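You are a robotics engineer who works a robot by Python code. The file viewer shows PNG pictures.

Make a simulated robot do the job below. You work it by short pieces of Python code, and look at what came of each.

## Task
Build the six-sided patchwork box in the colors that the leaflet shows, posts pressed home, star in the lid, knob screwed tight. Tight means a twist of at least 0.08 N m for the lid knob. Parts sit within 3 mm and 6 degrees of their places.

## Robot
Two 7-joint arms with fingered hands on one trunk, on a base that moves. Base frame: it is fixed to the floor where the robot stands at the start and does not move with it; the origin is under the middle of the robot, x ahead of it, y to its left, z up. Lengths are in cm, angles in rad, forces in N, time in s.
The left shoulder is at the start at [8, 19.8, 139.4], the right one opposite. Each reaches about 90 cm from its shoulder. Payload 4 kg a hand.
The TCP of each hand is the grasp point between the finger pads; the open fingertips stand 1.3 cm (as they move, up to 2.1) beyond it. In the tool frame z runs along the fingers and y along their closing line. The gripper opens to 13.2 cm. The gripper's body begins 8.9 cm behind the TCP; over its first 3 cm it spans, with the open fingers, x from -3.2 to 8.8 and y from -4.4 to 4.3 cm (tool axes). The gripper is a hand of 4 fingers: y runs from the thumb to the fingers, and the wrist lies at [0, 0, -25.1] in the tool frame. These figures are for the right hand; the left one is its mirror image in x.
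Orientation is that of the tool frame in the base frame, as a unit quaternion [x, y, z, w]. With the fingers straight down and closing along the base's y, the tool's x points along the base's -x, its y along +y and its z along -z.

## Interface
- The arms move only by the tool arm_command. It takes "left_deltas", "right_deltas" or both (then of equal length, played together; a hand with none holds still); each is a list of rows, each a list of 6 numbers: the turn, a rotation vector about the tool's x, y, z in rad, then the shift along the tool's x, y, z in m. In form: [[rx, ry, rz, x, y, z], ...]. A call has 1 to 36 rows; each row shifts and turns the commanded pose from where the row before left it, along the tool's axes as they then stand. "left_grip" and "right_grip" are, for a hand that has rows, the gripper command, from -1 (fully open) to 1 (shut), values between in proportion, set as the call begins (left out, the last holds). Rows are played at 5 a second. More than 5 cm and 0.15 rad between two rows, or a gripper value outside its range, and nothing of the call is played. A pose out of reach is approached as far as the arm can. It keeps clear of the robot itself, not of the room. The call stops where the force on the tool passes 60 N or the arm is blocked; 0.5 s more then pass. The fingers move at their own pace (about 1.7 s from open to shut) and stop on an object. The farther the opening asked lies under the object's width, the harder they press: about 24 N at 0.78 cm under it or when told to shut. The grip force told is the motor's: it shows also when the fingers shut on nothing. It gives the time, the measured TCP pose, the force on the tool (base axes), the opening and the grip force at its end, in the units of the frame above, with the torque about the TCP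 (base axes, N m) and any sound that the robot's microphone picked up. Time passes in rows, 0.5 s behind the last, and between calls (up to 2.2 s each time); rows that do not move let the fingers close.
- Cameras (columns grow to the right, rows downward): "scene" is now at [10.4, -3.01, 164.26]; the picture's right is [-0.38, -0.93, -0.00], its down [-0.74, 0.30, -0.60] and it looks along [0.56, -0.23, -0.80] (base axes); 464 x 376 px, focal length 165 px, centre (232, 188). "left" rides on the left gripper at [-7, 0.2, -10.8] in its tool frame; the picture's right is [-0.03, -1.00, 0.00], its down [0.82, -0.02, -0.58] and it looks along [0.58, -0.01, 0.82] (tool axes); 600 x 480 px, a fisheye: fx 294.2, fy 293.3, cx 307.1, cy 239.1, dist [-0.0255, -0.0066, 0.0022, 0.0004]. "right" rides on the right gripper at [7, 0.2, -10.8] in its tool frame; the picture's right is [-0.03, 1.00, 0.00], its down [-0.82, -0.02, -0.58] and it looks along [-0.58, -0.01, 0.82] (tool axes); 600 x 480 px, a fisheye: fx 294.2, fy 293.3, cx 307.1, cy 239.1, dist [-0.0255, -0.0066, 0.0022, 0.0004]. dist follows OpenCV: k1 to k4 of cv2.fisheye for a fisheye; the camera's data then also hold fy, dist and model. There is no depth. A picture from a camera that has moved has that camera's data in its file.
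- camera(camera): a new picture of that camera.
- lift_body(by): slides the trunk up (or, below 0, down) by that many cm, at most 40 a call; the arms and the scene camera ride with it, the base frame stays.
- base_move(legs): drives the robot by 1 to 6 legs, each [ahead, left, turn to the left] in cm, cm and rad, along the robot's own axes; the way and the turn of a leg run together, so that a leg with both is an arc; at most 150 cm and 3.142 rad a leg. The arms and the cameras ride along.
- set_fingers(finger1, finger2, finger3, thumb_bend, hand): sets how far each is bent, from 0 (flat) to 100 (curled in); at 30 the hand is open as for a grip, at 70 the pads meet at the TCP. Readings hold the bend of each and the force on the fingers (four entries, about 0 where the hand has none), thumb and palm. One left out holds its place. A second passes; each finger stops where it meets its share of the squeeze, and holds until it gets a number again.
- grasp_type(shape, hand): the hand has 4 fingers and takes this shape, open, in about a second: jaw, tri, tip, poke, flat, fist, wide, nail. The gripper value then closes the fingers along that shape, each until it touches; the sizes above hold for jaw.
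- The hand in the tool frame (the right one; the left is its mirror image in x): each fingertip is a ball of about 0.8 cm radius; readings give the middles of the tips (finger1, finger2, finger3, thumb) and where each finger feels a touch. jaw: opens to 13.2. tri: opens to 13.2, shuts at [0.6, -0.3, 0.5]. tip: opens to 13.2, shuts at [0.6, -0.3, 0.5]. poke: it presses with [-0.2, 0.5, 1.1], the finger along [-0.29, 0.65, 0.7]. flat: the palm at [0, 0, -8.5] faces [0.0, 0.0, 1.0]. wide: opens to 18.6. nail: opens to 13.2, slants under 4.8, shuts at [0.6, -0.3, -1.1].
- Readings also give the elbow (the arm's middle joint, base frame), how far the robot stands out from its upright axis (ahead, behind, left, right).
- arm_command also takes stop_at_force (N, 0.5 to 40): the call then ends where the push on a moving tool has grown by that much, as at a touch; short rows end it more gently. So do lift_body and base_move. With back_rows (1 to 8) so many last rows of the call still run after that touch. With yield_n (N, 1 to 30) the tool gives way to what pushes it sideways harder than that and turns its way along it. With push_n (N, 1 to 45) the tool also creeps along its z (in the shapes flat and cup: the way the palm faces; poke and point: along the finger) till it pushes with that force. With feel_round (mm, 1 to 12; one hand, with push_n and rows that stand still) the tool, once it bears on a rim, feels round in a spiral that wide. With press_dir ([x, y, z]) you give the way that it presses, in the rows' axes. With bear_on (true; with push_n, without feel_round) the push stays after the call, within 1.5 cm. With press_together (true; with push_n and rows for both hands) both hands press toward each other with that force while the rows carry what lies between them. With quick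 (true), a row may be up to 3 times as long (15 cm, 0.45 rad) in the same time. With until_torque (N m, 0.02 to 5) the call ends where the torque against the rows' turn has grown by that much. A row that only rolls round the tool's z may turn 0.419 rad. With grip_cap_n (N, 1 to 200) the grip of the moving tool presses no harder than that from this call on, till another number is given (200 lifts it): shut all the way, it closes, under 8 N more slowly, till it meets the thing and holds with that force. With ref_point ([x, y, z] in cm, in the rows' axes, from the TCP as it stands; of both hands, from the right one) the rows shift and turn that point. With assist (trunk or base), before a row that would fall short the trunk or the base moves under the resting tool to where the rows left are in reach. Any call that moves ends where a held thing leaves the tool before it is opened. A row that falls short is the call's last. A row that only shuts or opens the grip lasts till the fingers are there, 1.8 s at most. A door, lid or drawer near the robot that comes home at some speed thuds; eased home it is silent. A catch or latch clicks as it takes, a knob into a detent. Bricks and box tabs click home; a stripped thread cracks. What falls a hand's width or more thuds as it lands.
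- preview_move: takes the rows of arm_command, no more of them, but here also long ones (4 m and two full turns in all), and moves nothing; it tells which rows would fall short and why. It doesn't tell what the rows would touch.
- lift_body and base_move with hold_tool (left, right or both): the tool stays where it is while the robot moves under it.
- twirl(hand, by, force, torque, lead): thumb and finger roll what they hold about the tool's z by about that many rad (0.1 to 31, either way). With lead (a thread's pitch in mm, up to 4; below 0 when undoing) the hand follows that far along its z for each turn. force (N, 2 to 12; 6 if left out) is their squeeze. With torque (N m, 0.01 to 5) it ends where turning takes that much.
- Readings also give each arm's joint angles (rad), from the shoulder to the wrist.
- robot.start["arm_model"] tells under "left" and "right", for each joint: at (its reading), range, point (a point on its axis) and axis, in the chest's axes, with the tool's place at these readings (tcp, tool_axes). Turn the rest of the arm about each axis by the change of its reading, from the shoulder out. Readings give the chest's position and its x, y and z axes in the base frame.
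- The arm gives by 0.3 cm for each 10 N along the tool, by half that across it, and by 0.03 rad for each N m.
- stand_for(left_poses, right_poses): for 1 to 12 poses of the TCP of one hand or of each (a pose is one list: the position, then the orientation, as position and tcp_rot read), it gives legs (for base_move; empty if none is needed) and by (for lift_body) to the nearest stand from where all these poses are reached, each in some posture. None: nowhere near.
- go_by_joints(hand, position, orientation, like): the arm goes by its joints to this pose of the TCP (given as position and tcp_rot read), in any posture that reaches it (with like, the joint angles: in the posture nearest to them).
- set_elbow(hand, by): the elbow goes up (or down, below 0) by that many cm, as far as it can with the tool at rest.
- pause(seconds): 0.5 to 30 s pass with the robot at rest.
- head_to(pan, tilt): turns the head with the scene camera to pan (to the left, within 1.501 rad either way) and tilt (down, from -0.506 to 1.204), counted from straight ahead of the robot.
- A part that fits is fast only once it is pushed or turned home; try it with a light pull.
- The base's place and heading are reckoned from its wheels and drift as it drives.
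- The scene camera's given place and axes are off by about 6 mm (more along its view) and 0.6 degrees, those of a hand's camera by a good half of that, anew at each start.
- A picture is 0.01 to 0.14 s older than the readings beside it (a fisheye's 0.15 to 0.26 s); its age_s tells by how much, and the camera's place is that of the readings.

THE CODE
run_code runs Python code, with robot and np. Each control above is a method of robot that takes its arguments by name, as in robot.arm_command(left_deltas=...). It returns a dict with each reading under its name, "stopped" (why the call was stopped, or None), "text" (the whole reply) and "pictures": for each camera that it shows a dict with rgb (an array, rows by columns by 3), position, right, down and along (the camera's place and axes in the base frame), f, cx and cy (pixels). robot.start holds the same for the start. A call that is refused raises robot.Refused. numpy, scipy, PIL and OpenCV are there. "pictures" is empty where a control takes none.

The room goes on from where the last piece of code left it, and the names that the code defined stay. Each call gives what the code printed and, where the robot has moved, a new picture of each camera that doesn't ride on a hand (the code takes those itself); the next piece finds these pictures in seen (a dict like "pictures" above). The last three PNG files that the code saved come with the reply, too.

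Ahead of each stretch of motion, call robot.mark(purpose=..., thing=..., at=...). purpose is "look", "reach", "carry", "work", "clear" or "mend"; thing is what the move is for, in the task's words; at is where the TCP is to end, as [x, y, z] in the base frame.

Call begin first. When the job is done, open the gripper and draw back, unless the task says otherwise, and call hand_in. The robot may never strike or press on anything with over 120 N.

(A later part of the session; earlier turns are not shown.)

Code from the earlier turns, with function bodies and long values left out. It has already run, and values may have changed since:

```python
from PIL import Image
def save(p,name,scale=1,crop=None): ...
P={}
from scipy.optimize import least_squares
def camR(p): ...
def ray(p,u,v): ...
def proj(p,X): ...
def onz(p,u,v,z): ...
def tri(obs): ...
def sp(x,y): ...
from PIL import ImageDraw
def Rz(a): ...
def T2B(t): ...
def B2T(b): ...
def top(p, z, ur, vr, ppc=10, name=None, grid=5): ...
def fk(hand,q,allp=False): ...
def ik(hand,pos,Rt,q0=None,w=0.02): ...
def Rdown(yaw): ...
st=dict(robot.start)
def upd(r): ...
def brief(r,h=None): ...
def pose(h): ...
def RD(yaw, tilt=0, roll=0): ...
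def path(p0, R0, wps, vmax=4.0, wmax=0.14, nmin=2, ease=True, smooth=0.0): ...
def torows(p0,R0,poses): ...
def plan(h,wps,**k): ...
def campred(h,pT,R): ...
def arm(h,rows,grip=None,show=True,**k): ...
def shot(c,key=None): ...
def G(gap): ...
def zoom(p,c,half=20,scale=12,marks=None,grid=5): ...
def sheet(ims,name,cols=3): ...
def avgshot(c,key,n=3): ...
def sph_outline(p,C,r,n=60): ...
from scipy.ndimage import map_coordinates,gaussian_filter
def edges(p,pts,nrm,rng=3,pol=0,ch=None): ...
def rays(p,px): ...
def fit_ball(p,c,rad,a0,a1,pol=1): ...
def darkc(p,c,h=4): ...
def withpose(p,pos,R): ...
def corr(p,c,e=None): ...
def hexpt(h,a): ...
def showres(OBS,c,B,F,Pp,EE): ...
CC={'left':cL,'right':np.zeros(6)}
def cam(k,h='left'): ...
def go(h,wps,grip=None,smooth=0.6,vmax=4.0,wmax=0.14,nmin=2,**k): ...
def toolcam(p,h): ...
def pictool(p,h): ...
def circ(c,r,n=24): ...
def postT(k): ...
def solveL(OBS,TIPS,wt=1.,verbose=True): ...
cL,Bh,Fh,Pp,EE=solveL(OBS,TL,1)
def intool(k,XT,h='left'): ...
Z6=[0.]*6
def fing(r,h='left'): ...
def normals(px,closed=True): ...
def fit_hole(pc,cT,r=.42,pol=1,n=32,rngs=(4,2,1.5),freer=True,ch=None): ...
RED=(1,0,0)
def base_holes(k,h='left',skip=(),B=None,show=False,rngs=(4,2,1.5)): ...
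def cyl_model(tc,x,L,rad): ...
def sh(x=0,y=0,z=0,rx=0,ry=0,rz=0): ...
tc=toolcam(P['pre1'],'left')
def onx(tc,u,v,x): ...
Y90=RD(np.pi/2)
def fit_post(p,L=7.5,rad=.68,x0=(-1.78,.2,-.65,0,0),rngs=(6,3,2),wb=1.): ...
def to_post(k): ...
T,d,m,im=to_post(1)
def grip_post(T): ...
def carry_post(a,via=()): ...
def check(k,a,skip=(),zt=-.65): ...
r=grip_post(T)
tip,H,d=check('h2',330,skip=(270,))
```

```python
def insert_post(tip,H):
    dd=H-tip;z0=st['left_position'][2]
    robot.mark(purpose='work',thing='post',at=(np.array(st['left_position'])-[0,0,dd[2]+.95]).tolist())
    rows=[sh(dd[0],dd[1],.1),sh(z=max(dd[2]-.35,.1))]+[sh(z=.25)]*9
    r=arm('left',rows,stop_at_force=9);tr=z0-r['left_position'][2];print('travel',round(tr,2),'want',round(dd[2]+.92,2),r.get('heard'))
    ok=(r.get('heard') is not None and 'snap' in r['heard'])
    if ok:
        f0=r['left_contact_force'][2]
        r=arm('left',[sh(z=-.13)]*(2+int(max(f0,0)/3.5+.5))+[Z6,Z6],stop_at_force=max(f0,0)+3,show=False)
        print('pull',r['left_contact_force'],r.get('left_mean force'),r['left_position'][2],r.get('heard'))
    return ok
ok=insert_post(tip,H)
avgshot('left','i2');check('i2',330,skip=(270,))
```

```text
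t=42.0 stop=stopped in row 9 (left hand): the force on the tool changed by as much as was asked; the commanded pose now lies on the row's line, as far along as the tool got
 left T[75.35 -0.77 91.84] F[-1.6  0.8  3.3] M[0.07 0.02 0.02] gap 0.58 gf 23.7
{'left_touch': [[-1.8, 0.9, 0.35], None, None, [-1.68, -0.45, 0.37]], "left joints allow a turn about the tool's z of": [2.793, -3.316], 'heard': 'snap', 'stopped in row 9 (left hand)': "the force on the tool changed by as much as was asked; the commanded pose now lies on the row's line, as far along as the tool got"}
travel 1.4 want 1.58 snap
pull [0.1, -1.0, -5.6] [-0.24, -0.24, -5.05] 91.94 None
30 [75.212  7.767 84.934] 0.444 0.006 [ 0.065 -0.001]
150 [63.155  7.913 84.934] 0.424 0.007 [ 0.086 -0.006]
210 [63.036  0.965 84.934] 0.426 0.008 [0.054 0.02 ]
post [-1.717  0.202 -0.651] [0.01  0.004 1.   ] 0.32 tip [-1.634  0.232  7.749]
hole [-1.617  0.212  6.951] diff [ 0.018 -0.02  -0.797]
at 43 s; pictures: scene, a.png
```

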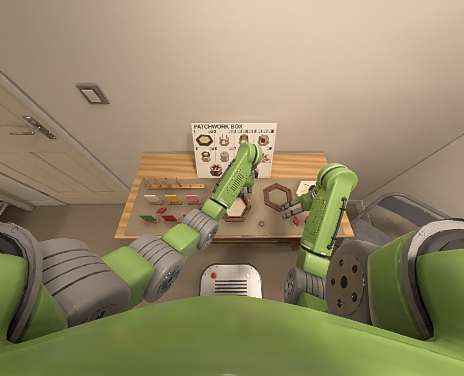

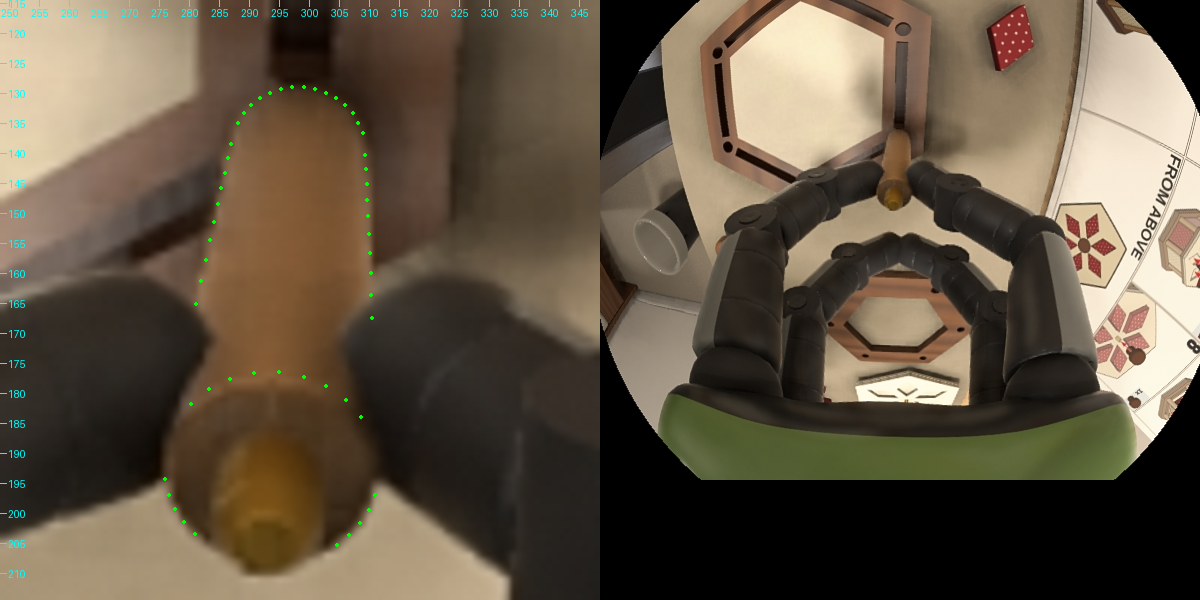

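```python
def grip_post(T):
    dx=T[0]+1.87;dy=T[1]-.15
    c=[sh(dx if abs(dx)>.1 else 0,dy if abs(dy)>.15 else 0)]
    r=arm('left',c+[Z6]*5,1,show=False);fing(r)
    return r
def to_post(k):
    p0=B2T(pose('left')[0]);g=postT(k)+[0.05,-1.85,0];g[2]=91.0
    robot.mark(purpose='reach',thing='post',at=T2B(g).tolist())
    rows=plan('left',[([p0[0],p0[1],95.6],Y90),([p0[0]+.5,p0[1]+1.5,96.3],Y90),([g[0],g[1]-1.5,96.0],Y90),([g[0],g[1],95.0],Y90),(g,Y90)],smooth=.35,vmax=3.8)
    r=arm('left',[Z6,Z6]+rows,G(2.9))
    key='g%d'%(k+1);p=avgshot('left',key);q=intool(key,postT(k))
    T,d,m,im=fit_post(p,7.5,x0=(q[0],q[1],q[2],0,0),rngs=(8,4,2),wb=0.)
    print('pred',q,'fit',T,d,round(m,2));im.save('g.png');return T,d,m,q
def insert_post(tip,H):
    dd=H-tip;z0=st['left_position'][2]
    robot.mark(purpose='work',thing='post',at=(np.array(st['left_position'])-[0,0,dd[2]+.95]).tolist())
    rows=[sh(dd[0],dd[1],.1),sh(z=max(dd[2]-.35,.1))]+[sh(z=.25)]*9
    r=arm('left',rows,stop_at_force=9);tr=z0-r['left_position'][2];print('travel',round(tr,2),'want',round(dd[2]+.92,2),r.get('heard'))
    ok=(r.get('heard') is not None and 'snap' in r['heard'])
    if ok:
        f0=max(r['left_contact_force'][2],0)
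        r=arm('left',[sh(z=-(.17+.03*f0)/2)]*2+[Z6,Z6],show=False)
        print('pull',r['left_contact_force'],r.get('left_mean force'),r['left_position'][2],r.get('heard'))
    return ok
def fetch(k,a,skip):
    T,d,m,q=to_post(k)
    assert np.linalg.norm((T-q)[:2])<.4 and m<.6
    r=grip_post(T)
    assert r['left_finger forces'][0]>5
    r=carry_post(a)
    assert r['left_finger forces'][0]>5 and not r['stopped']
    key='h%d'%(k+1);avgshot('left',key);return check(key,a,skip=skip)
tip,H,d=fetch(2,210,(270,330))
```

```text
t=48.5 stop=None
 left T[81.91 31.88 91.41] F[ 0.1 -0.1 -0.2] M[0.01 0.02 0.03] gap 2.92 gf 0.0
{"left joints allow a turn about the tool's z of": [2.094, -4.014]}
pred [-1.789  0.234 -0.231] fit [-2.086  0.11  -0.23 ] [0.001 0.004 1.   ] 0.16
{'finger_gap': 0.46, 'finger_force': 14.0, 'bend': [66.0, 71.0, 72.0, 68.0], 'finger forces': [12.1, 0.0, 0.0, 0.0, 12.1, 0.0], 'fingertips': [[-1.8, 1.38, 0.48], [1.84, 0.61, 0.38], [1.83, -0.54, 0.35], [-1.86, -0.98, 0.52]], 'touch': [[-1.79, 0.86, 0.54], None, None, [-1.74, -0.53, 0.52]]}
t=54.2 stop=None
 left T[63.33 -1.04 93.09] F[ 0.6 -0.3  2.7] M[ 0.08  0.04 -0.01] gap 0.47 gf 23.7
{'left_touch': [[-1.81, 0.83, 0.51], None, None, [-1.81, -0.39, 0.3]], "left joints allow a turn about the tool's z of": [2.967, -3.491]}
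{'finger_gap': 0.47, 'finger_force': 23.7, 'bend': [67.0, 72.0, 72.0, 68.0], 'finger forces': [23.2, 0.0, 0.0, 0.0, 22.8, 0.0], 'fingertips': [[-1.8, 1.38, 0.48], [1.84, 0.51, 0.28], [1.78, -0.39, 0.41], [-1.86, -0.87, 0.43]], 'touch': [[-1.81, 0.83, 0.51], None, None, [-1.81, -0.39, 0.3]]}
30 [74.98   7.655 84.934] 0.421 0.006 [-0.167 -0.113]
150 [63.13   7.782 84.934] 0.433 0.006 [ 0.061 -0.136]
post [-1.753  0.235 -0.649] [ 0.009 -0.011  1.   ] 0.17 tip [-1.677  0.141  7.75 ]
hole [-1.764  0.522  8.217] diff [-0.088  0.381  0.467]
at 54 s; pictures: scene, g.png, a.png
```

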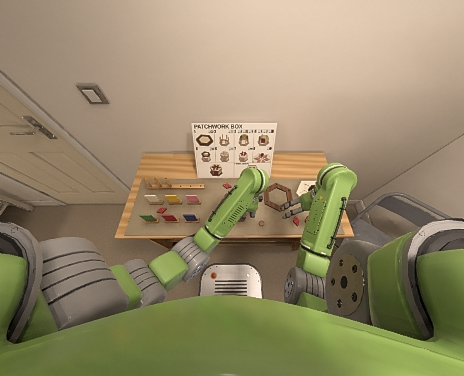

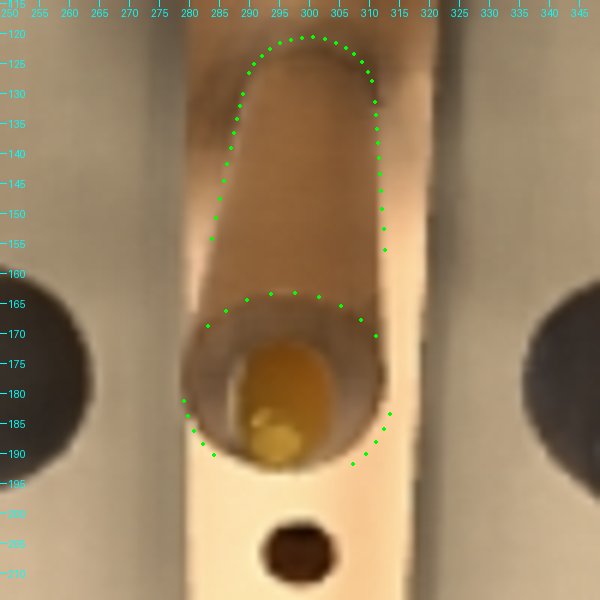

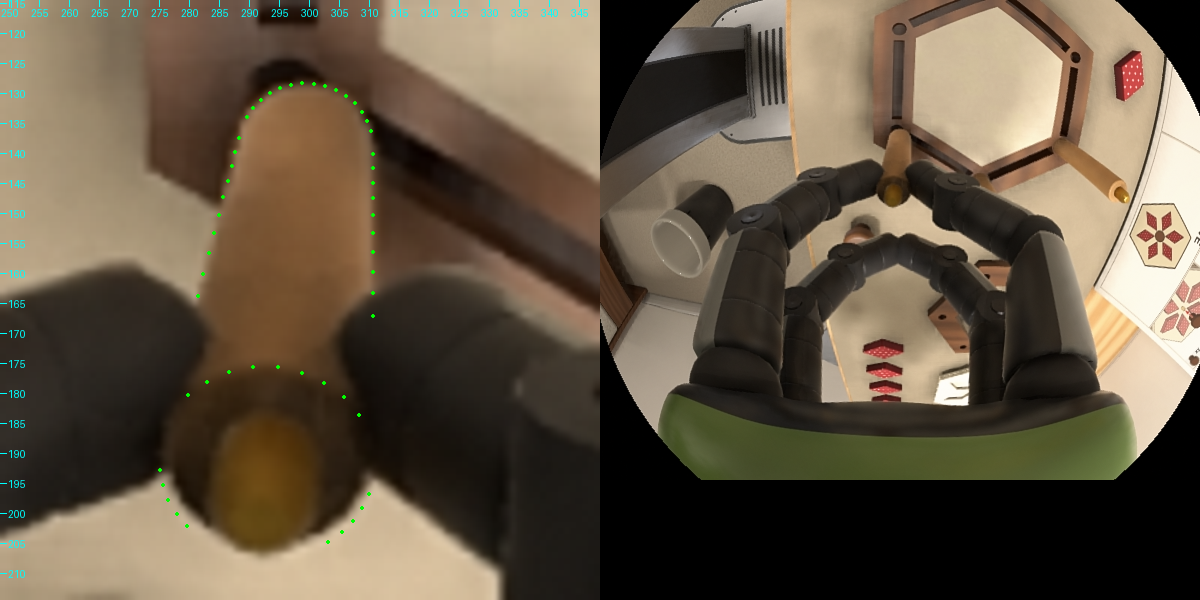

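```python
def base_model(B,noholes=(),noslots=(),sl=2.68,sw=.33,hr=.43):
    pts=[];nr=[];tag=[]
    for a in(30,90,150,210,270,330):
        if a in noholes: continue
        c=hexpt(B,a)
        for t in np.linspace(0,2*np.pi,16,endpoint=False):
            n=np.array([np.cos(t),np.sin(t),0]);pts.append(c+hr*n);nr.append(n);tag.append(a)
    for a in range(0,360,60):
        if a in noslots: continue
        t=np.radians(a)+B[3];er=np.array([np.cos(t),np.sin(t),0]);et=np.array([-np.sin(t),np.cos(t),0]);c=np.array(B[:3])+er*B[4]*np.cos(np.pi/6)
        for sg in(1,-1):
            for s in np.linspace(-2.4,2.4,9): pts.append(c+s*et+sg*sw*er);nr.append(sg*er);tag.append(a)
            for s in(-.12,0,.12): pts.append(c+sg*sl*et+s*er);nr.append(sg*et);tag.append(a)
    return np.array(pts),np.array(nr),np.array(tag)
def samp(p,q):
    img=np.asarray(p['rgb'],np.float32);return np.stack([map_coordinates(img[...,c],[q[:,1],q[:,0]],order=1,mode='nearest') for c in range(3)],-1)
def fit_base(k,h='left',noholes=(),noslots=(),rngs=(5,2.5,1.5),draw=True):
    pts,nr,tag=base_model(Bh,noholes,noslots);X=T2B(pts);X2=T2B(pts+.01*nr);e6=np.zeros(6)
    for rng in rngs:
        pc=corr(P[k],CC[h],e6);px=proj(pc,X);n=proj(pc,X2)-px;n/=np.linalg.norm(n,axis=1)[:,None]
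        e,w=edges(pc,px,n,rng,1,RED);o=samp(pc,e+1.8*n);i=samp(pc,e-1.5*n)
        ok=(px[:,0]>5)&(px[:,0]<595)&(px[:,1]>3)&(px[:,1]<398)&(o[:,0]>60)&(o[:,0]-o[:,2]>18)&(o[:,0]>1.12*o[:,1])&(i[:,0]<.8*o[:,0])&(w>6)
        f=lambda x:np.r_[((proj(corr(P[k],CC[h],x),X[ok])-e[ok])*n[ok]).sum(1)/.6,x/[.003,.003,.004,.15,.15,.15]]
        s=least_squares(f,e6,loss='cauchy',f_scale=1.);e6=s.x
    EE[k]=e6;res=s.fun[:-6]*.6
    print('base fit n',ok.sum(),'inl',(np.abs(res)<.7).sum(),'med',np.median(np.abs(res)).round(2),'e',e6[:3].round(4),B2T(e6[3:]))
    pc=cam(k,h);im=Image.fromarray(np.clip(pc['rgb'],0,255).astype(np.uint8)).resize((1200,960),Image.BICUBIC);d=ImageDraw.Draw(im)
    for q in proj(pc,X[ok]): d.ellipse([2*q[0]-.5,2*q[1]-.5,2*q[0]+1.5,2*q[1]+1.5],fill=(0,255,0))
    return im
def check(k,a,skip=(),zt=-.65):
    im2=fit_base(k,noholes=skip)
    T,d,m,im=fit_post(P[k],7.5,x0=(-1.78,.2,zt,0,0));tip=T+d*8.4;print('post',T,d,round(m,2),'tip',tip)
    H=intool(k,hexpt(Bh,a));print('hole',H,'diff',H-tip)
    sheet([im,im2.crop((200,0,1100,600))],'a.png',2)
    return tip,H,d
check('i2',330,(270,330),-.6);check('i1b',270,(270,),-.65)
tip,H,d=check('h3',210,(270,330),-.25)
```

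```text
base fit n 153 inl 148 med 0.14 e [0.002 0.    0.001] [-0.041 -0.017  0.009]
post [-1.619  0.218 -0.599] [-0.002  0.002  1.   ] 0.39 tip [-1.633  0.231  7.801]
hole [-1.604  0.227  6.953] diff [ 0.029 -0.004 -0.848]
base fit n 119 inl 117 med 0.12 e [ 0.001  0.    -0.002] [-0.014 -0.014 -0.056]
post [-1.723  0.265 -0.649] [-0.001 -0.006  1.   ] 0.53 tip [-1.733  0.215  7.751]
hole [-1.704  0.223  6.807] diff [ 0.029  0.008 -0.944]
base fit n 162 inl 162 med 0.13 e [ 0.002  0.    -0.001] [-0.034  0.06   0.372]
post [-1.582  0.258 -0.249] [-0.001 -0.014  1.   ] 0.29 tip [-1.592  0.141  8.15 ]
hole [-1.793  0.412  8.581] diff [-0.201  0.272  0.431]
at 54 s; pictures: a.png
```

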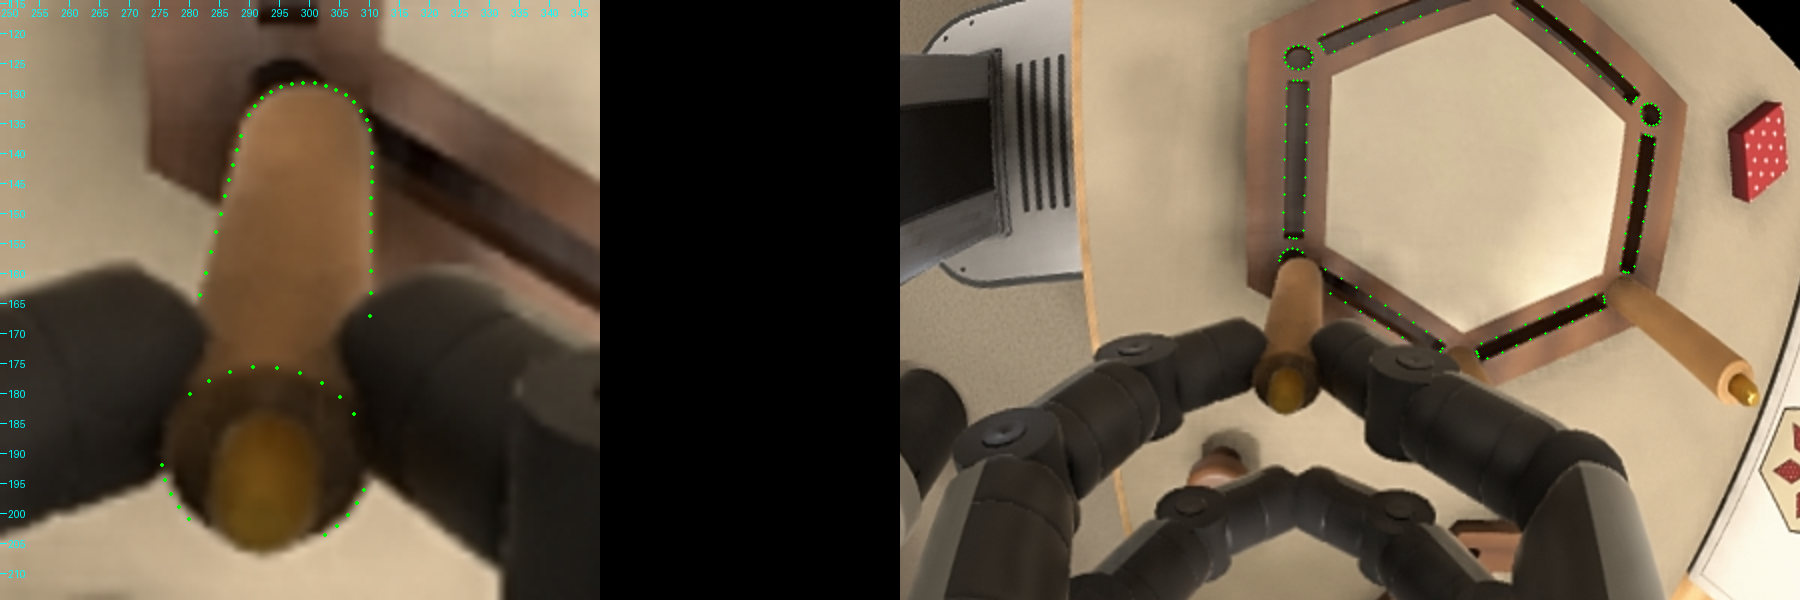

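```python
p=avgshot('left','h3b');print(p['age_s'],B2T(pictool(p,'left')[0]),B2T(pictool(P['h3'],'left')[0]),np.abs(p['rgb']-P['h3']['rgb']).mean())
tip,H,d=check('h3b',210,(270,330),-.25)
for k in ('h1','i1','h2'): fit_base(k,noholes=(270,))
```

```text
0.217 [63.446 -0.975 93.144] [63.446 -0.975 93.144] 0.66781557
base fit n 162 inl 162 med 0.12 e [ 0.002  0.    -0.001] [-0.035  0.061  0.371]
post [-1.58   0.255 -0.249] [-0.002 -0.013  1.   ] 0.27 tip [-1.593  0.142  8.15 ]
hole [-1.793  0.412  8.58 ] diff [-0.2   0.27  0.43]
base fit n 132 inl 132 med 0.1 e [ 0.001 -0.001 -0.001] [0.149 0.144 0.027]
base fit n 118 inl 118 med 0.12 e [ 0.001  0.    -0.002] [ 0.023  0.048 -0.014]
base fit n 166 inl 162 med 0.13 e [ 0.004 -0.     0.   ] [ 0.018  0.041 -0.065]
at 54 s; pictures: a.png
```

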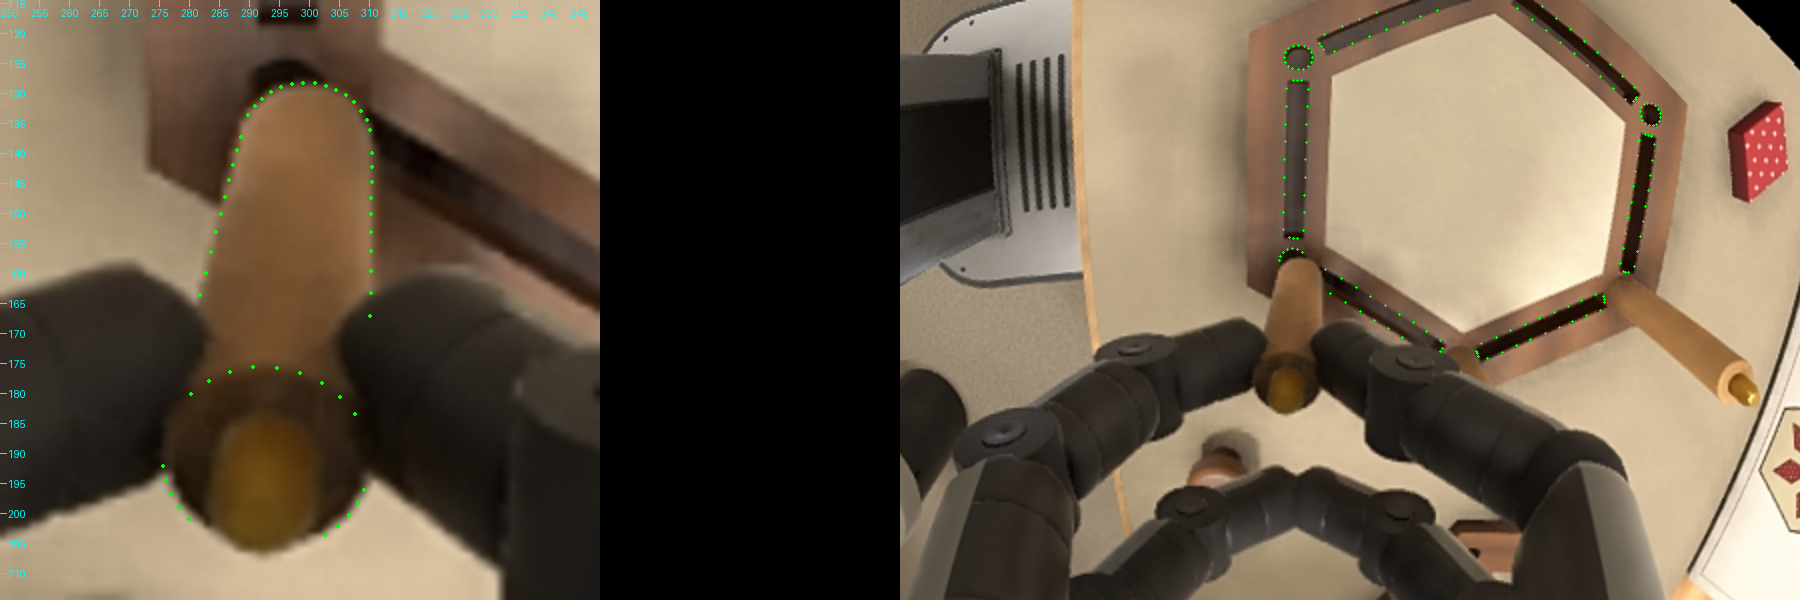

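```python
r=upd(robot.pause(seconds=0.5));brief(r,'left');print(r.get('left_mean force'),r['chest position'],r['left_joint angles'])
p=avgshot('left','h3c',2);print(B2T(pictool(p,'left')[0]))
tip,H,d=check('h3c',210,(270,330),-.25)
```

```text
t=54.7 stop=None
 left T[63.31 -1.02 93.09] F[-0.1  0.6  3.7] M[0.04 0.02 0.02] gap 0.47 gf 24.4
[0.06, 0.38, 2.64] [26.19, -3.22, 139.41] [-0.74, -0.002, 0.506, 1.473, 2.068, 2.611, -0.326]
[63.431 -0.95  93.136]
base fit n 161 inl 160 med 0.14 e [-0.     0.001 -0.002] [-0.069 -0.024 -0.025]
post [-1.561  0.264 -0.249] [-0.004 -0.012  1.   ] 0.31 tip [-1.594  0.166  8.15 ]
hole [-1.899  0.361  8.188] diff [-0.305  0.195  0.037]
at 55 s; pictures: scene, a.png
```

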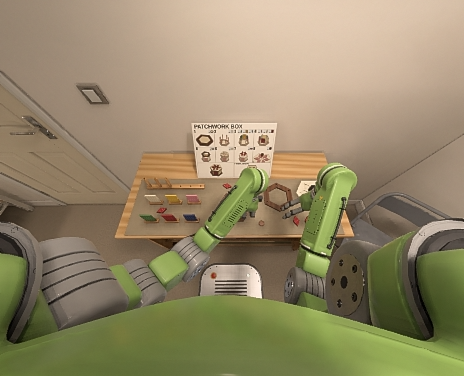

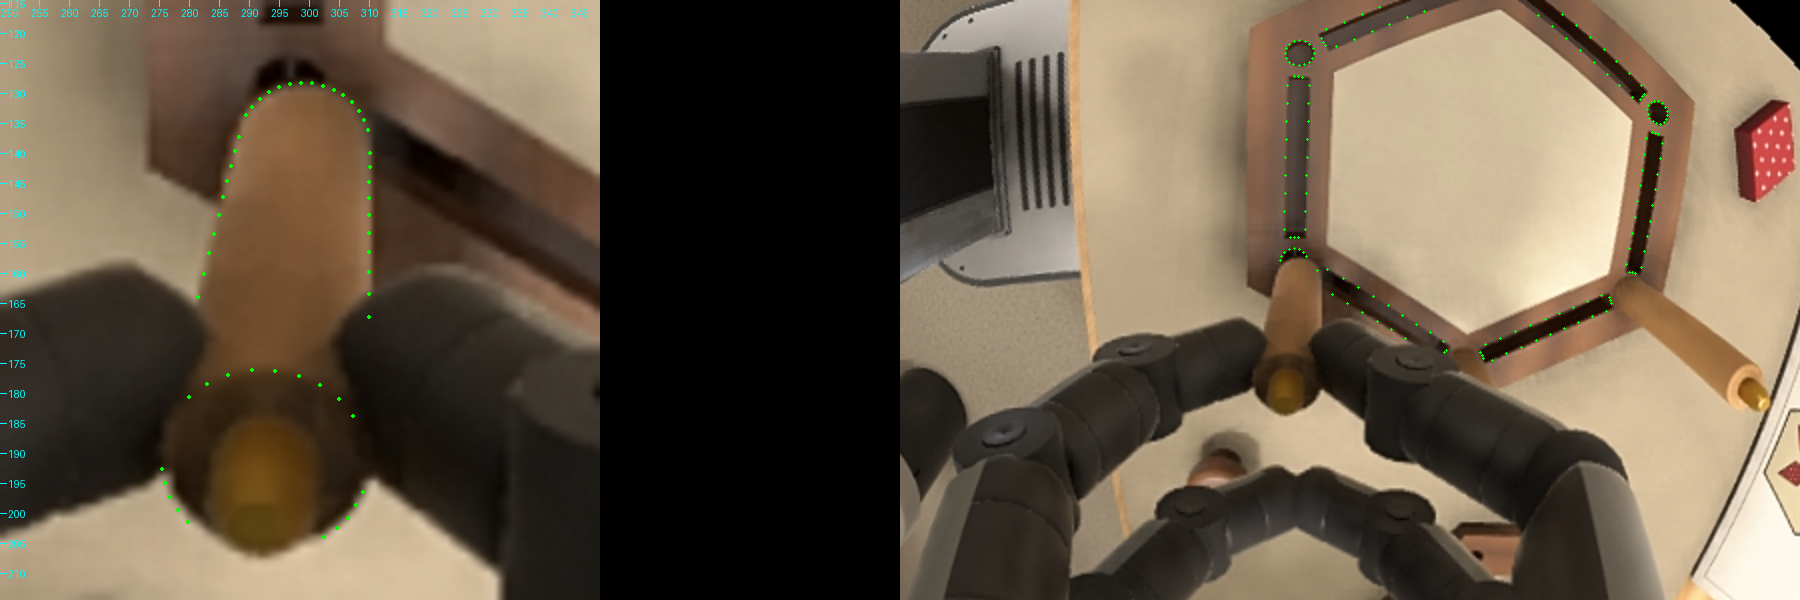

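```python
def insert_post(tip,H):
    dd=H-tip;z0=st['left_position'][2]
    robot.mark(purpose='work',thing='post',at=(np.array(st['left_position'])-[0,0,dd[2]+.95]).tolist())
    if dd[2]<.15: rows=[sh(z=-.25),sh(dd[0],dd[1],0),sh(z=.1)]
    else: rows=[sh(dd[0],dd[1],0.),sh(z=max(dd[2]-.3,.1))]
    rows+=[sh(z=.25)]*9
    r=arm('left',rows,stop_at_force=9);tr=z0-r['left_position'][2];print('travel',round(tr,2),'want',round(dd[2]+.92,2),r.get('heard'))
    ok=(r.get('heard') is not None and 'snap' in r['heard'])
    if ok:
        f0=max(r['left_contact_force'][2],0)
        r=arm('left',[sh(z=-(.17+.03*f0)/2)]*2+[Z6,Z6],show=False)
        print('pull',r['left_contact_force'],r.get('left_mean force'),r['left_position'][2],r.get('heard'))
    return ok
ok=insert_post(tip,H)
avgshot('left','i3',2);check('i3',210,skip=(270,330,210),zt=-.25)
```

```text
t=57.4 stop=stopped in row 11 (left hand): the force on the tool changed by as much as was asked; the commanded pose now lies on the row's line, as far along as the tool got
 left T[63.14 -0.56 92.17] F[-0.8 -1.2  1.4] M[ 0.05  0.02 -0.05] gap 0.5 gf 24.2
{'left_touch': [[-1.75, 0.91, 0.47], None, None, [-1.77, -0.4, 0.37]], "left joints allow a turn about the tool's z of": [2.967, -3.316], 'heard': 'snap', 'stopped in row 11 (left hand)': "the force on the tool changed by as much as was asked; the commanded pose now lies on the row's line, as far along as the tool got"}
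travel 0.92 want 0.96 snap
pull [0.4, -0.6, -3.4] [0.75, -1.12, -3.09] 92.22 None
base fit n 151 inl 144 med 0.15 e [-0.002 -0.001 -0.004] [ 0.09   0.044 -0.021]
post [-1.55   0.259 -0.249] [ 0.001 -0.004  1.   ] 0.42 tip [-1.539  0.221  8.151]
hole [-1.523  0.202  7.22 ] diff [ 0.016 -0.019 -0.931]
at 58 s; pictures: scene, a.png
```

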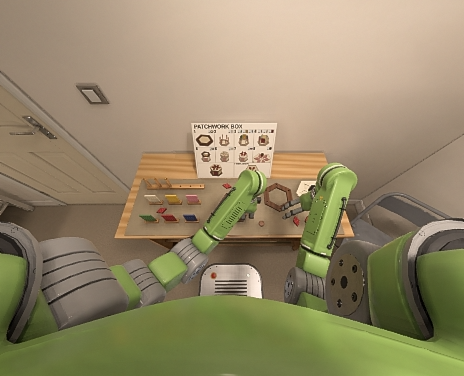

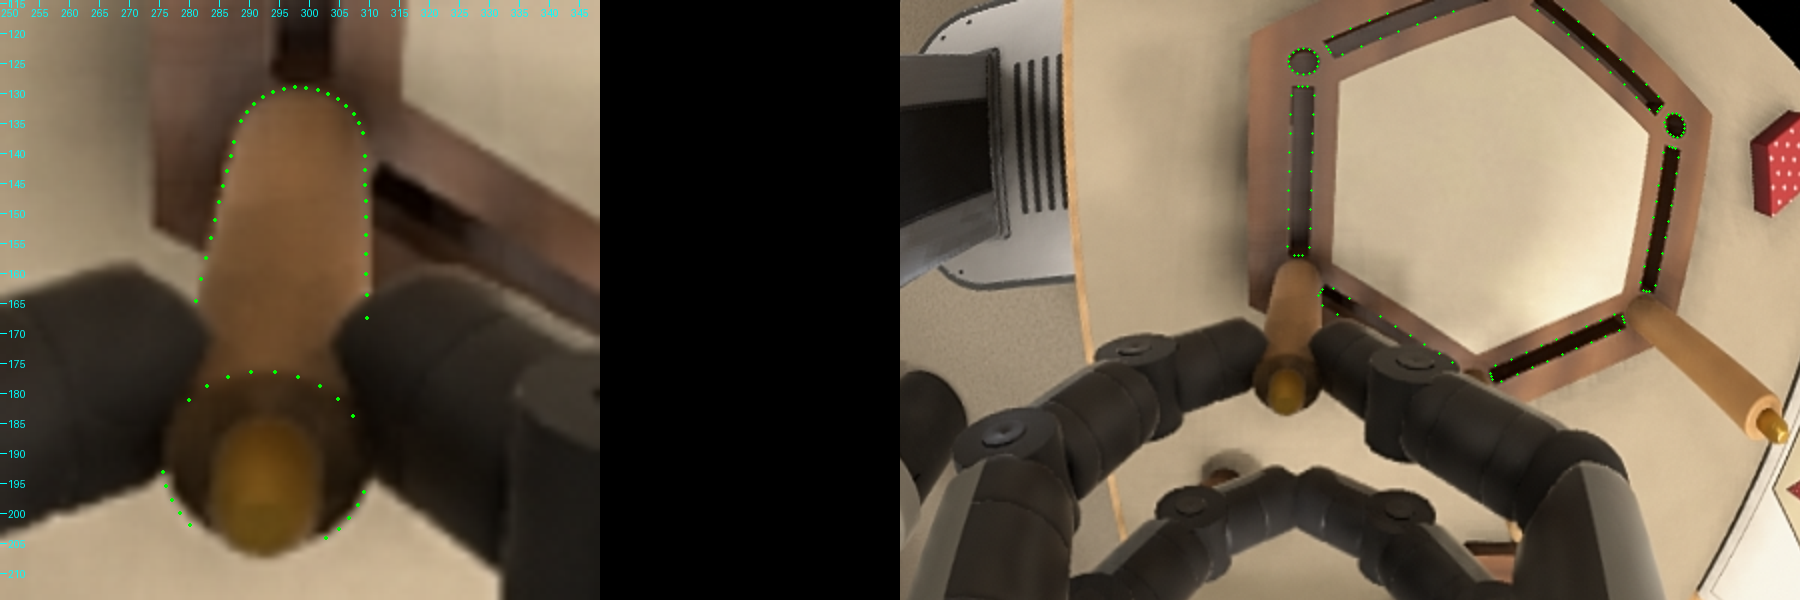

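```python
def to_post(k):
    p0=B2T(pose('left')[0]);g=postT(k)+[0.0,-1.85,0];g[2]=90.85
    robot.mark(purpose='reach',thing='post',at=T2B(g).tolist())
    rows=plan('left',[([p0[0],p0[1],95.6],Y90),([p0[0]+.5,p0[1]+1.5,96.3],Y90),([g[0],g[1]-1.5,96.0],Y90),([g[0],g[1],95.0],Y90),(g,Y90)],smooth=.35,vmax=3.8)
    r=arm('left',[Z6,Z6]+rows+[Z6]*3,G(2.9))
    key='g%d'%(k+1);p=avgshot('left',key,2);q=intool(key,postT(k))
    T,d,m,im=fit_post(p,7.5,x0=(q[0],q[1],q[2],0,0),rngs=(8,4,2),wb=0.)
    print('pred',q,'fit',T,d,round(m,2));im.save('g.png');return T,d,m,q
def carry_post(a,zt):
    p0=B2T(pose('left')[0]);h=hexpt(Bh,a);t=np.array([h[0]+.15,h[1]-1.7,Bh[2]+8.4+zt+.6])
    robot.mark(purpose='carry',thing='post',at=T2B([t[0],t[1],t[2]-1.5]).tolist())
    rows=[sh(z=-.4),sh(z=-.8)]
    p1,R1=pose('left');p1=p1+R1@np.array([0,0,-1.2])
    w=[([p0[0],p0[1],94.5],Y90),([p0[0],p0[1]-1.5,95.3],Y90),([p0[0]-.5,16,95.7],Y90),([t[0],t[1],95.6],Y90),(t,Y90)]
    rows+=torows(p1,R1,path(p1,R1,[(T2B(x[0]),x[1]) for x in w],vmax=3.5,smooth=.35))
    r=arm('left',rows+[Z6]*3);fing(r);return r
def fetch(k,a,skip):
    global zt
    T,d,m,q=to_post(k);zt=q[2]
    assert np.linalg.norm((T-q)[:2])<.4 and m<.6
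    r=grip_post(T)
    assert r['left_finger forces'][0]>5
    r=carry_post(a,zt)
    assert r['left_finger forces'][0]>5 and not r['stopped']
    key='h%d'%(k+1);avgshot('left',key,2);return check(key,a,skip=skip,zt=zt)
tip,H,d=fetch(3,30,(270,330,210))
```

```text
t=63.9 stop=None
 left T[81.63 37.17 90.71] F[-0.3  0.7 -0.3] M[-0.03 -0.   -0.01] gap 2.86 gf 0.0
{'left_mean force': [0.08, 0.13, -0.15], 'right_mean force': [-0.14, -0.25, 0.04], "left joints allow a turn about the tool's z of": [2.094, -4.014]}
pred [-1.883 -0.265 -0.83 ] fit [-2.093 -0.27  -0.829] [-0.004  0.002  1.   ] 0.22
{'finger_gap': 0.45, 'finger_force': 17.0, 'bend': [64.0, 71.0, 70.0, 68.0], 'finger forces': [0.5, 0.1, 0.0, 0.1, 0.5, 0.0], 'fingertips': [[-1.8, 1.72, 0.5], [1.8, 0.61, 0.61], [1.79, -0.77, 0.66], [-1.9, -1.13, 0.46]], 'touch': [[-1.84, 1.05, 0.44], None, None, [-1.83, -0.31, 0.54]]}
Traceback (most recent call last):
  File "code37", line 27, in <module>
    tip,H,d=fetch(3,30,(270,330,210))
            ~~~~~^^^^^^^^^^^^^^^^^^^^
  File "code37", line 23, in fetch
    assert r['left_finger forces'][0]>5
           ^^^^^^^^^^^^^^^^^^^^^^^^^^^^
AssertionError
at 66 s; pictures: scene, g.png
```

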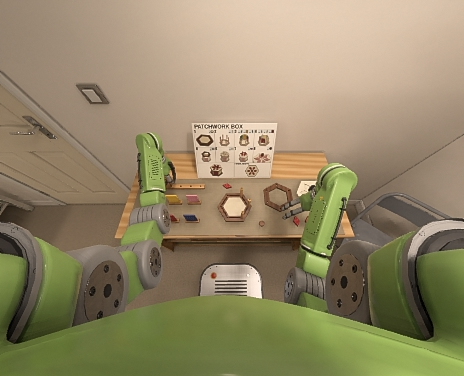

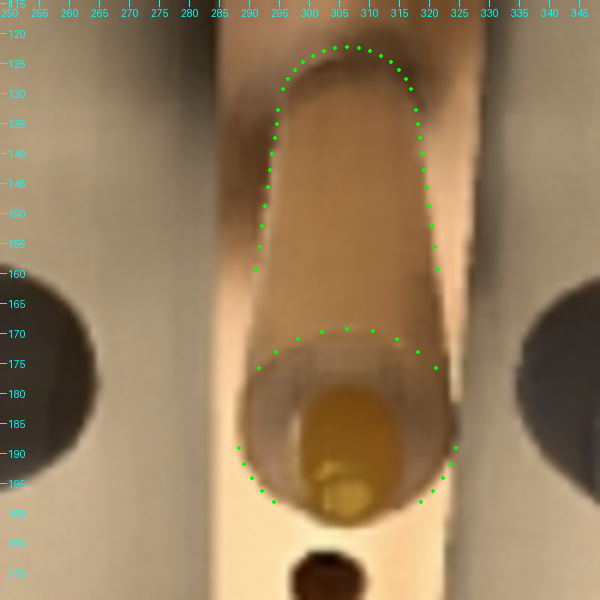

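```python
Pp[4]=5.49
def grip_post(T):
    dx=T[0]+1.87;dy=T[1]-.15
    c=[sh(dx if abs(dx)>.1 else 0,dy if abs(dy)>.15 else 0)]
    r=arm('left',c+[Z6]*7,1,show=False)
    if r['left_finger forces'][0]<5: r=upd(robot.pause(seconds=.5))
    fing(r);return r
r=upd(robot.pause(seconds=.5));fing(r)
assert r['left_finger forces'][0]>5
r=carry_post(30,zt)
avgshot('left','h4',2);tip,H,d=check('h4',30,skip=(270,330,210),zt=zt)
```

```text
{'finger_gap': 0.48, 'finger_force': 24.0, 'bend': [66.0, 72.0, 71.0, 68.0], 'finger forces': [21.2, 0.0, 0.1, 0.0, 21.2, 0.0], 'fingertips': [[-1.82, 1.52, 0.39], [1.81, 0.32, 0.44], [1.77, -0.54, 0.44], [-1.94, -0.82, 0.41]], 'touch': [[-1.82, 0.99, 0.4], None, None, [-1.81, -0.43, 0.45]]}
t=69.8 stop=None
 left T[75.35  6.   93.43] F[ 0.  -1.1 -0.6] M[ 0.    0.   -0.03] gap 0.47 gf 24.0
{'left_mean force': [0.05, -0.29, -0.07], 'left_touch': [[-1.79, 1.0, 0.49], None, None, [-1.81, -0.41, 0.42]], 'right_mean force': [-0.12, -0.15, -0.11], "left joints allow a turn about the tool's z of": [2.793, -3.491]}
{'finger_gap': 0.47, 'finger_force': 24.0, 'bend': [66.0, 72.0, 71.0, 68.0], 'finger forces': [20.7, 0.1, 0.0, 0.0, 20.8, 0.1], 'fingertips': [[-1.82, 1.52, 0.39], [1.81, 0.32, 0.44], [1.77, -0.54, 0.44], [-1.94, -0.82, 0.41]], 'touch': [[-1.79, 1.0, 0.49], None, None, [-1.81, -0.41, 0.42]]}
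base fit n 137 inl 132 med 0.11 e [ 0.003 -0.     0.   ] [-0.049 -0.182 -0.026]
post [-1.676  0.326 -0.829] [-0.007 -0.02   1.   ] 0.38 tip [-1.738  0.155  7.569]
hole [-1.764  0.325  8.343] diff [-0.026  0.17   0.775]
at 70 s; pictures: scene, a.png
```

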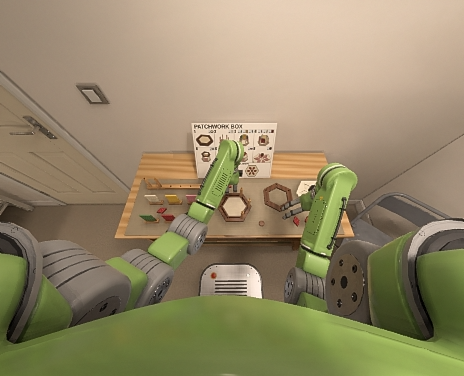

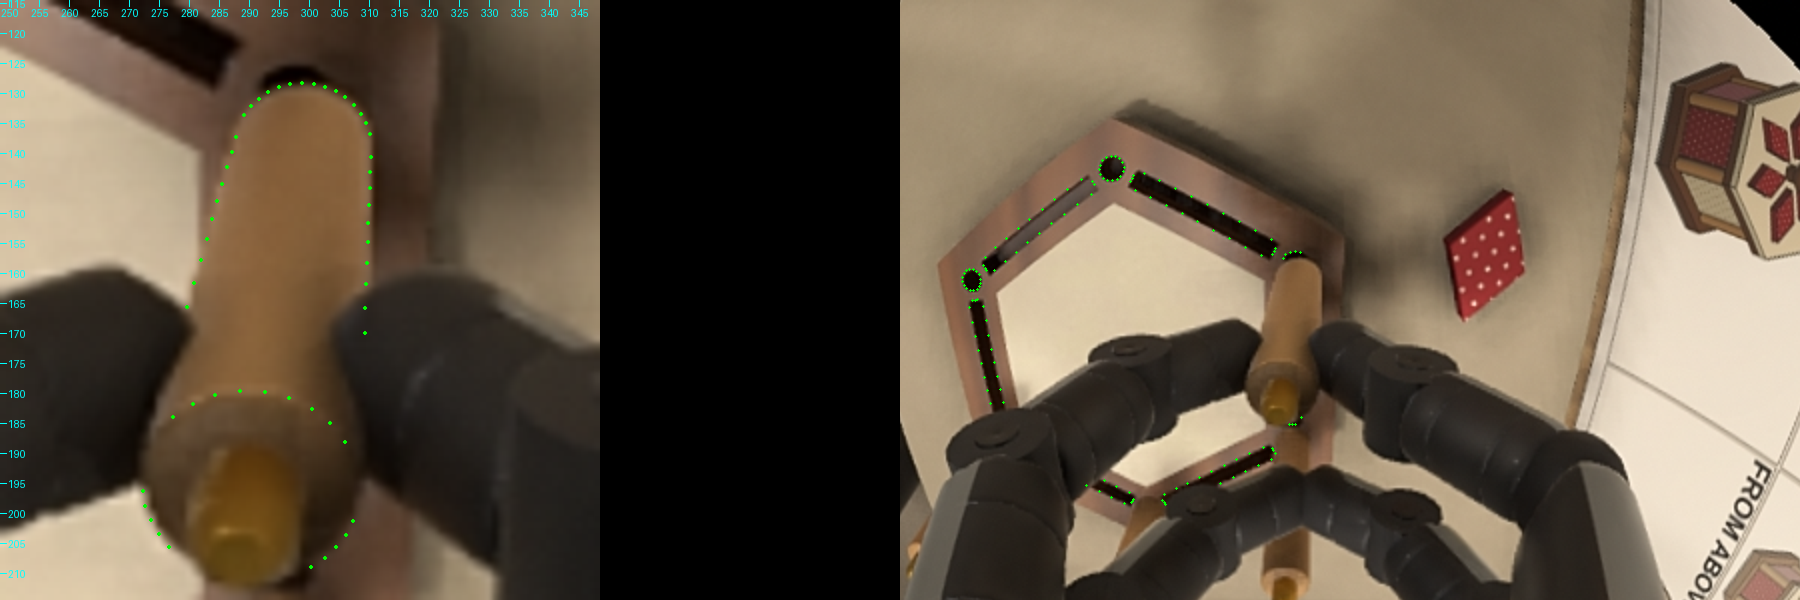

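```python
ok=insert_post(tip,H)
avgshot('left','i4',2);t_,H_,_=check('i4',30,skip=(270,330,210,30),zt=zt)
assert ok and abs((H_-t_)[2]+.92)<.2
tip,H,d=fetch(4,150,(270,330,210,30))
```

```text
t=72.4 stop=stopped in row 10 (left hand): the force on the tool changed by as much as was asked; the commanded pose now lies on the row's line, as far along as the tool got
 left T[75.26  6.21 91.6 ] F[3.  0.1 1.2] M[ 0.02 -0.05 -0.02] gap 0.48 gf 23.5
{'left_touch': [[-1.77, 0.94, 0.36], None, None, [-1.7, -0.35, 0.45]], "left joints allow a turn about the tool's z of": [2.793, -3.491], 'heard': 'snap', 'stopped in row 10 (left hand)': "the force on the tool changed by as much as was asked; the commanded pose now lies on the row's line, as far along as the tool got"}
travel 1.83 want 1.69 snap
pull [3.4, -0.1, -2.5] [2.92, -0.84, -1.59] 91.57 None
base fit n 117 inl 113 med 0.11 e [-0.001 -0.001 -0.008] [ 0.015 -0.019  0.051]
post [-1.651  0.231 -0.829] [-0.003  0.004  1.   ] 0.27 tip [-1.679  0.268  7.57 ]
hole [-1.674  0.265  6.638] diff [ 0.005 -0.004 -0.932]
t=79.0 stop=None
 left T[81.87 42.68 91.13] F[ 0.  -0.1 -0.1] M[ 0.01 -0.01 -0.04] gap 2.95 gf 0.1
{'left_mean force': [-0.15, -0.11, -0.39], 'right_mean force': [0.03, 0.11, 0.12], "left joints allow a turn about the tool's z of": [2.094, -4.014]}
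pred [-2.039  0.059 -0.563] fit [-2.072  0.002 -0.562] [ 0.001 -0.003  1.   ] 0.14
{'finger_gap': 0.64, 'finger_force': 24.1, 'bend': [68.0, 72.0, 71.0, 67.0], 'finger forces': [17.9, 0.0, 0.0, 0.0, 17.9, 0.1], 'fingertips': [[-1.78, 1.19, 0.42], [1.77, 0.35, 0.37], [1.68, -0.48, 0.42], [-1.9, -1.05, 0.31]], 'touch': [[-2.0, 0.74, 0.43], None, None, [-1.91, -0.57, 0.37]]}
t=86.2 stop=None
 left T[63.31  6.35 93.26] F[0.3 0.9 0.3] M[0.01 0.01 0.02] gap 0.64 gf 24.5
{'left_mean force': [-0.04, 0.09, 0.04], 'left_touch': [[-1.89, 0.8, 0.44], None, None, [-1.94, -0.59, 0.36]], 'right_mean force': [0.14, -0.15, -0.12], "left joints allow a turn about the tool's z of": [2.793, -3.665]}
{'finger_gap': 0.64, 'finger_force': 24.5, 'bend': [68.0, 72.0, 71.0, 67.0], 'finger forces': [20.4, 0.1, 0.0, 0.0, 20.4, 0.1], 'fingertips': [[-1.78, 1.19, 0.42], [1.77, 0.35, 0.37], [1.68, -0.48, 0.42], [-1.9, -1.05, 0.31]], 'touch': [[-1.89, 0.8, 0.44], None, None, [-1.94, -0.59, 0.36]]}
base fit n 112 inl 108 med 0.12 e [-0.    -0.001 -0.013] [ 0.267 -0.024  0.079]
post [-1.85   0.093 -0.562] [ 0.006 -0.007  1.   ] 0.19 tip [-1.797  0.031  7.838]
hole [-1.604  0.425  8.382] diff [0.193 0.394 0.544]
at 86 s; pictures: scene, g.png, a.png
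```

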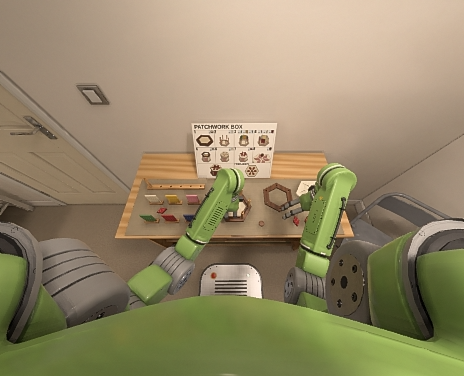

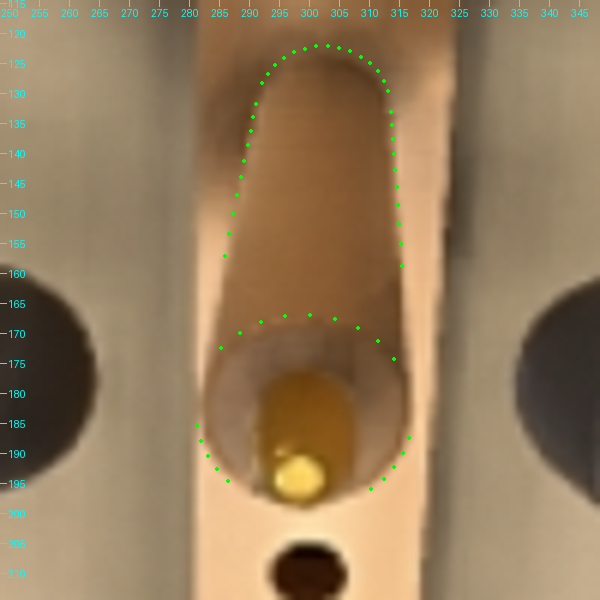

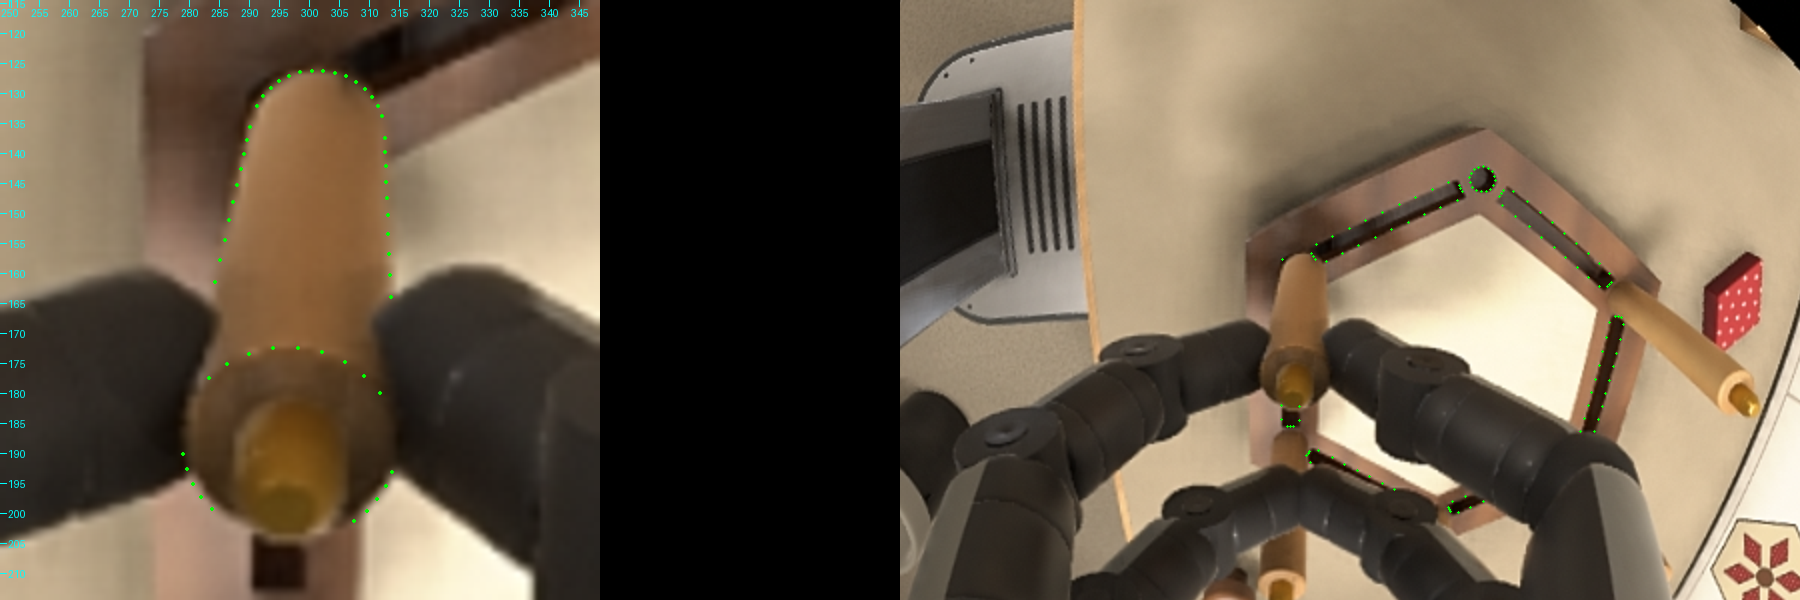

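```python
ok=insert_post(tip,H)
avgshot('left','i5',2);t_,H_,_=check('i5',150,skip=(270,330,210,30,150),zt=zt)
assert ok and abs((H_-t_)[2]+.92)<.2
Pp[4]=5.51
tip,H,d=fetch(5,90,(270,330,210,30,150))
```

```text
t=88.8 stop=stopped in row 10 (left hand): the force on the tool changed by as much as was asked; the commanded pose now lies on the row's line, as far along as the tool got
 left T[62.86  6.08 91.83] F[ 2.3 -2.9  0. ] M[-0.   -0.02 -0.02] gap 0.69 gf 23.8
{'left_touch': [[-1.89, 0.73, 0.39], None, None, [-1.96, -0.6, 0.32]], "left joints allow a turn about the tool's z of": [2.793, -3.491], 'heard': 'snap', 'stopped in row 10 (left hand)': "the force on the tool changed by as much as was asked; the commanded pose now lies on the row's line, as far along as the tool got"}
travel 1.43 want 1.46 snap
pull [1.6, -3.3, -2.3] [1.4, -3.88, -1.53] 91.85 None
base fit n 103 inl 98 med 0.11 e [-0.     0.001 -0.01 ] [ 0.24  -0.049  0.049]
post [-1.819  0.018 -0.564] [0.004 0.006 1.   ] 0.31 tip [-1.79   0.072  7.836]
hole [-1.777  0.051  6.995] diff [ 0.012 -0.02  -0.841]
t=96.0 stop=None
 left T[82.   48.68 91.17] F[-0.3 -1.  -0.8] M[0.01 0.   0.  ] gap 2.76 gf 0.0
{'left_mean force': [0.27, -0.05, 0.03], 'right_mean force': [0.18, 0.31, 0.12], "left joints allow a turn about the tool's z of": [1.92, -4.189]}
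pred [-1.643  0.022 -0.607] fit [-1.488  0.112 -0.606] [ 0.002 -0.007  1.   ] 0.2
{'finger_gap': 0.38, 'finger_force': 13.7, 'bend': [67.0, 72.0, 71.0, 68.0], 'finger forces': [11.7, 0.0, 0.0, 0.0, 11.8, 0.0], 'fingertips': [[-1.86, 1.32, 0.55], [1.83, 0.38, 0.39], [1.86, -0.55, 0.42], [-1.76, -1.11, 0.46]], 'touch': [[-1.9, 0.8, 0.47], None, None, [-1.97, -0.64, 0.49]]}
t=103.2 stop=None
 left T[69.69  9.41 93.28] F[-0.3 -0.  -0.2] M[ 0.01  0.04 -0.03] gap 0.38 gf 24.3
{'left_mean force': [-0.08, -0.33, -0.18], 'left_touch': [[-1.88, 0.74, 0.5], None, None, [-1.89, -0.56, 0.51]], 'right_mean force': [-0.13, -0.05, 0.04], "left joints allow a turn about the tool's z of": [2.793, -3.665]}
{'finger_gap': 0.38, 'finger_force': 24.3, 'bend': [67.0, 72.0, 71.0, 68.0], 'finger forces': [21.6, 0.0, 0.1, 0.0, 21.8, 0.1], 'fingertips': [[-1.79, 1.22, 0.59], [1.83, 0.38, 0.39], [1.86, -0.55, 0.42], [-1.78, -0.91, 0.49]], 'touch': [[-1.88, 0.74, 0.5], None, None, [-1.89, -0.56, 0.51]]}
base fit n 85 inl 81 med 0.14 e [-0.    -0.001 -0.01 ] [ 0.233 -0.149  0.028]
post [-1.802  0.185 -0.608] [-0.038 -0.027  0.999] 0.3 tip [-2.123 -0.04   7.783]
hole [-2.23   0.755  8.353] diff [-0.107  0.795  0.57 ]
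at 103 s; pictures: scene, g.png, a.png
```

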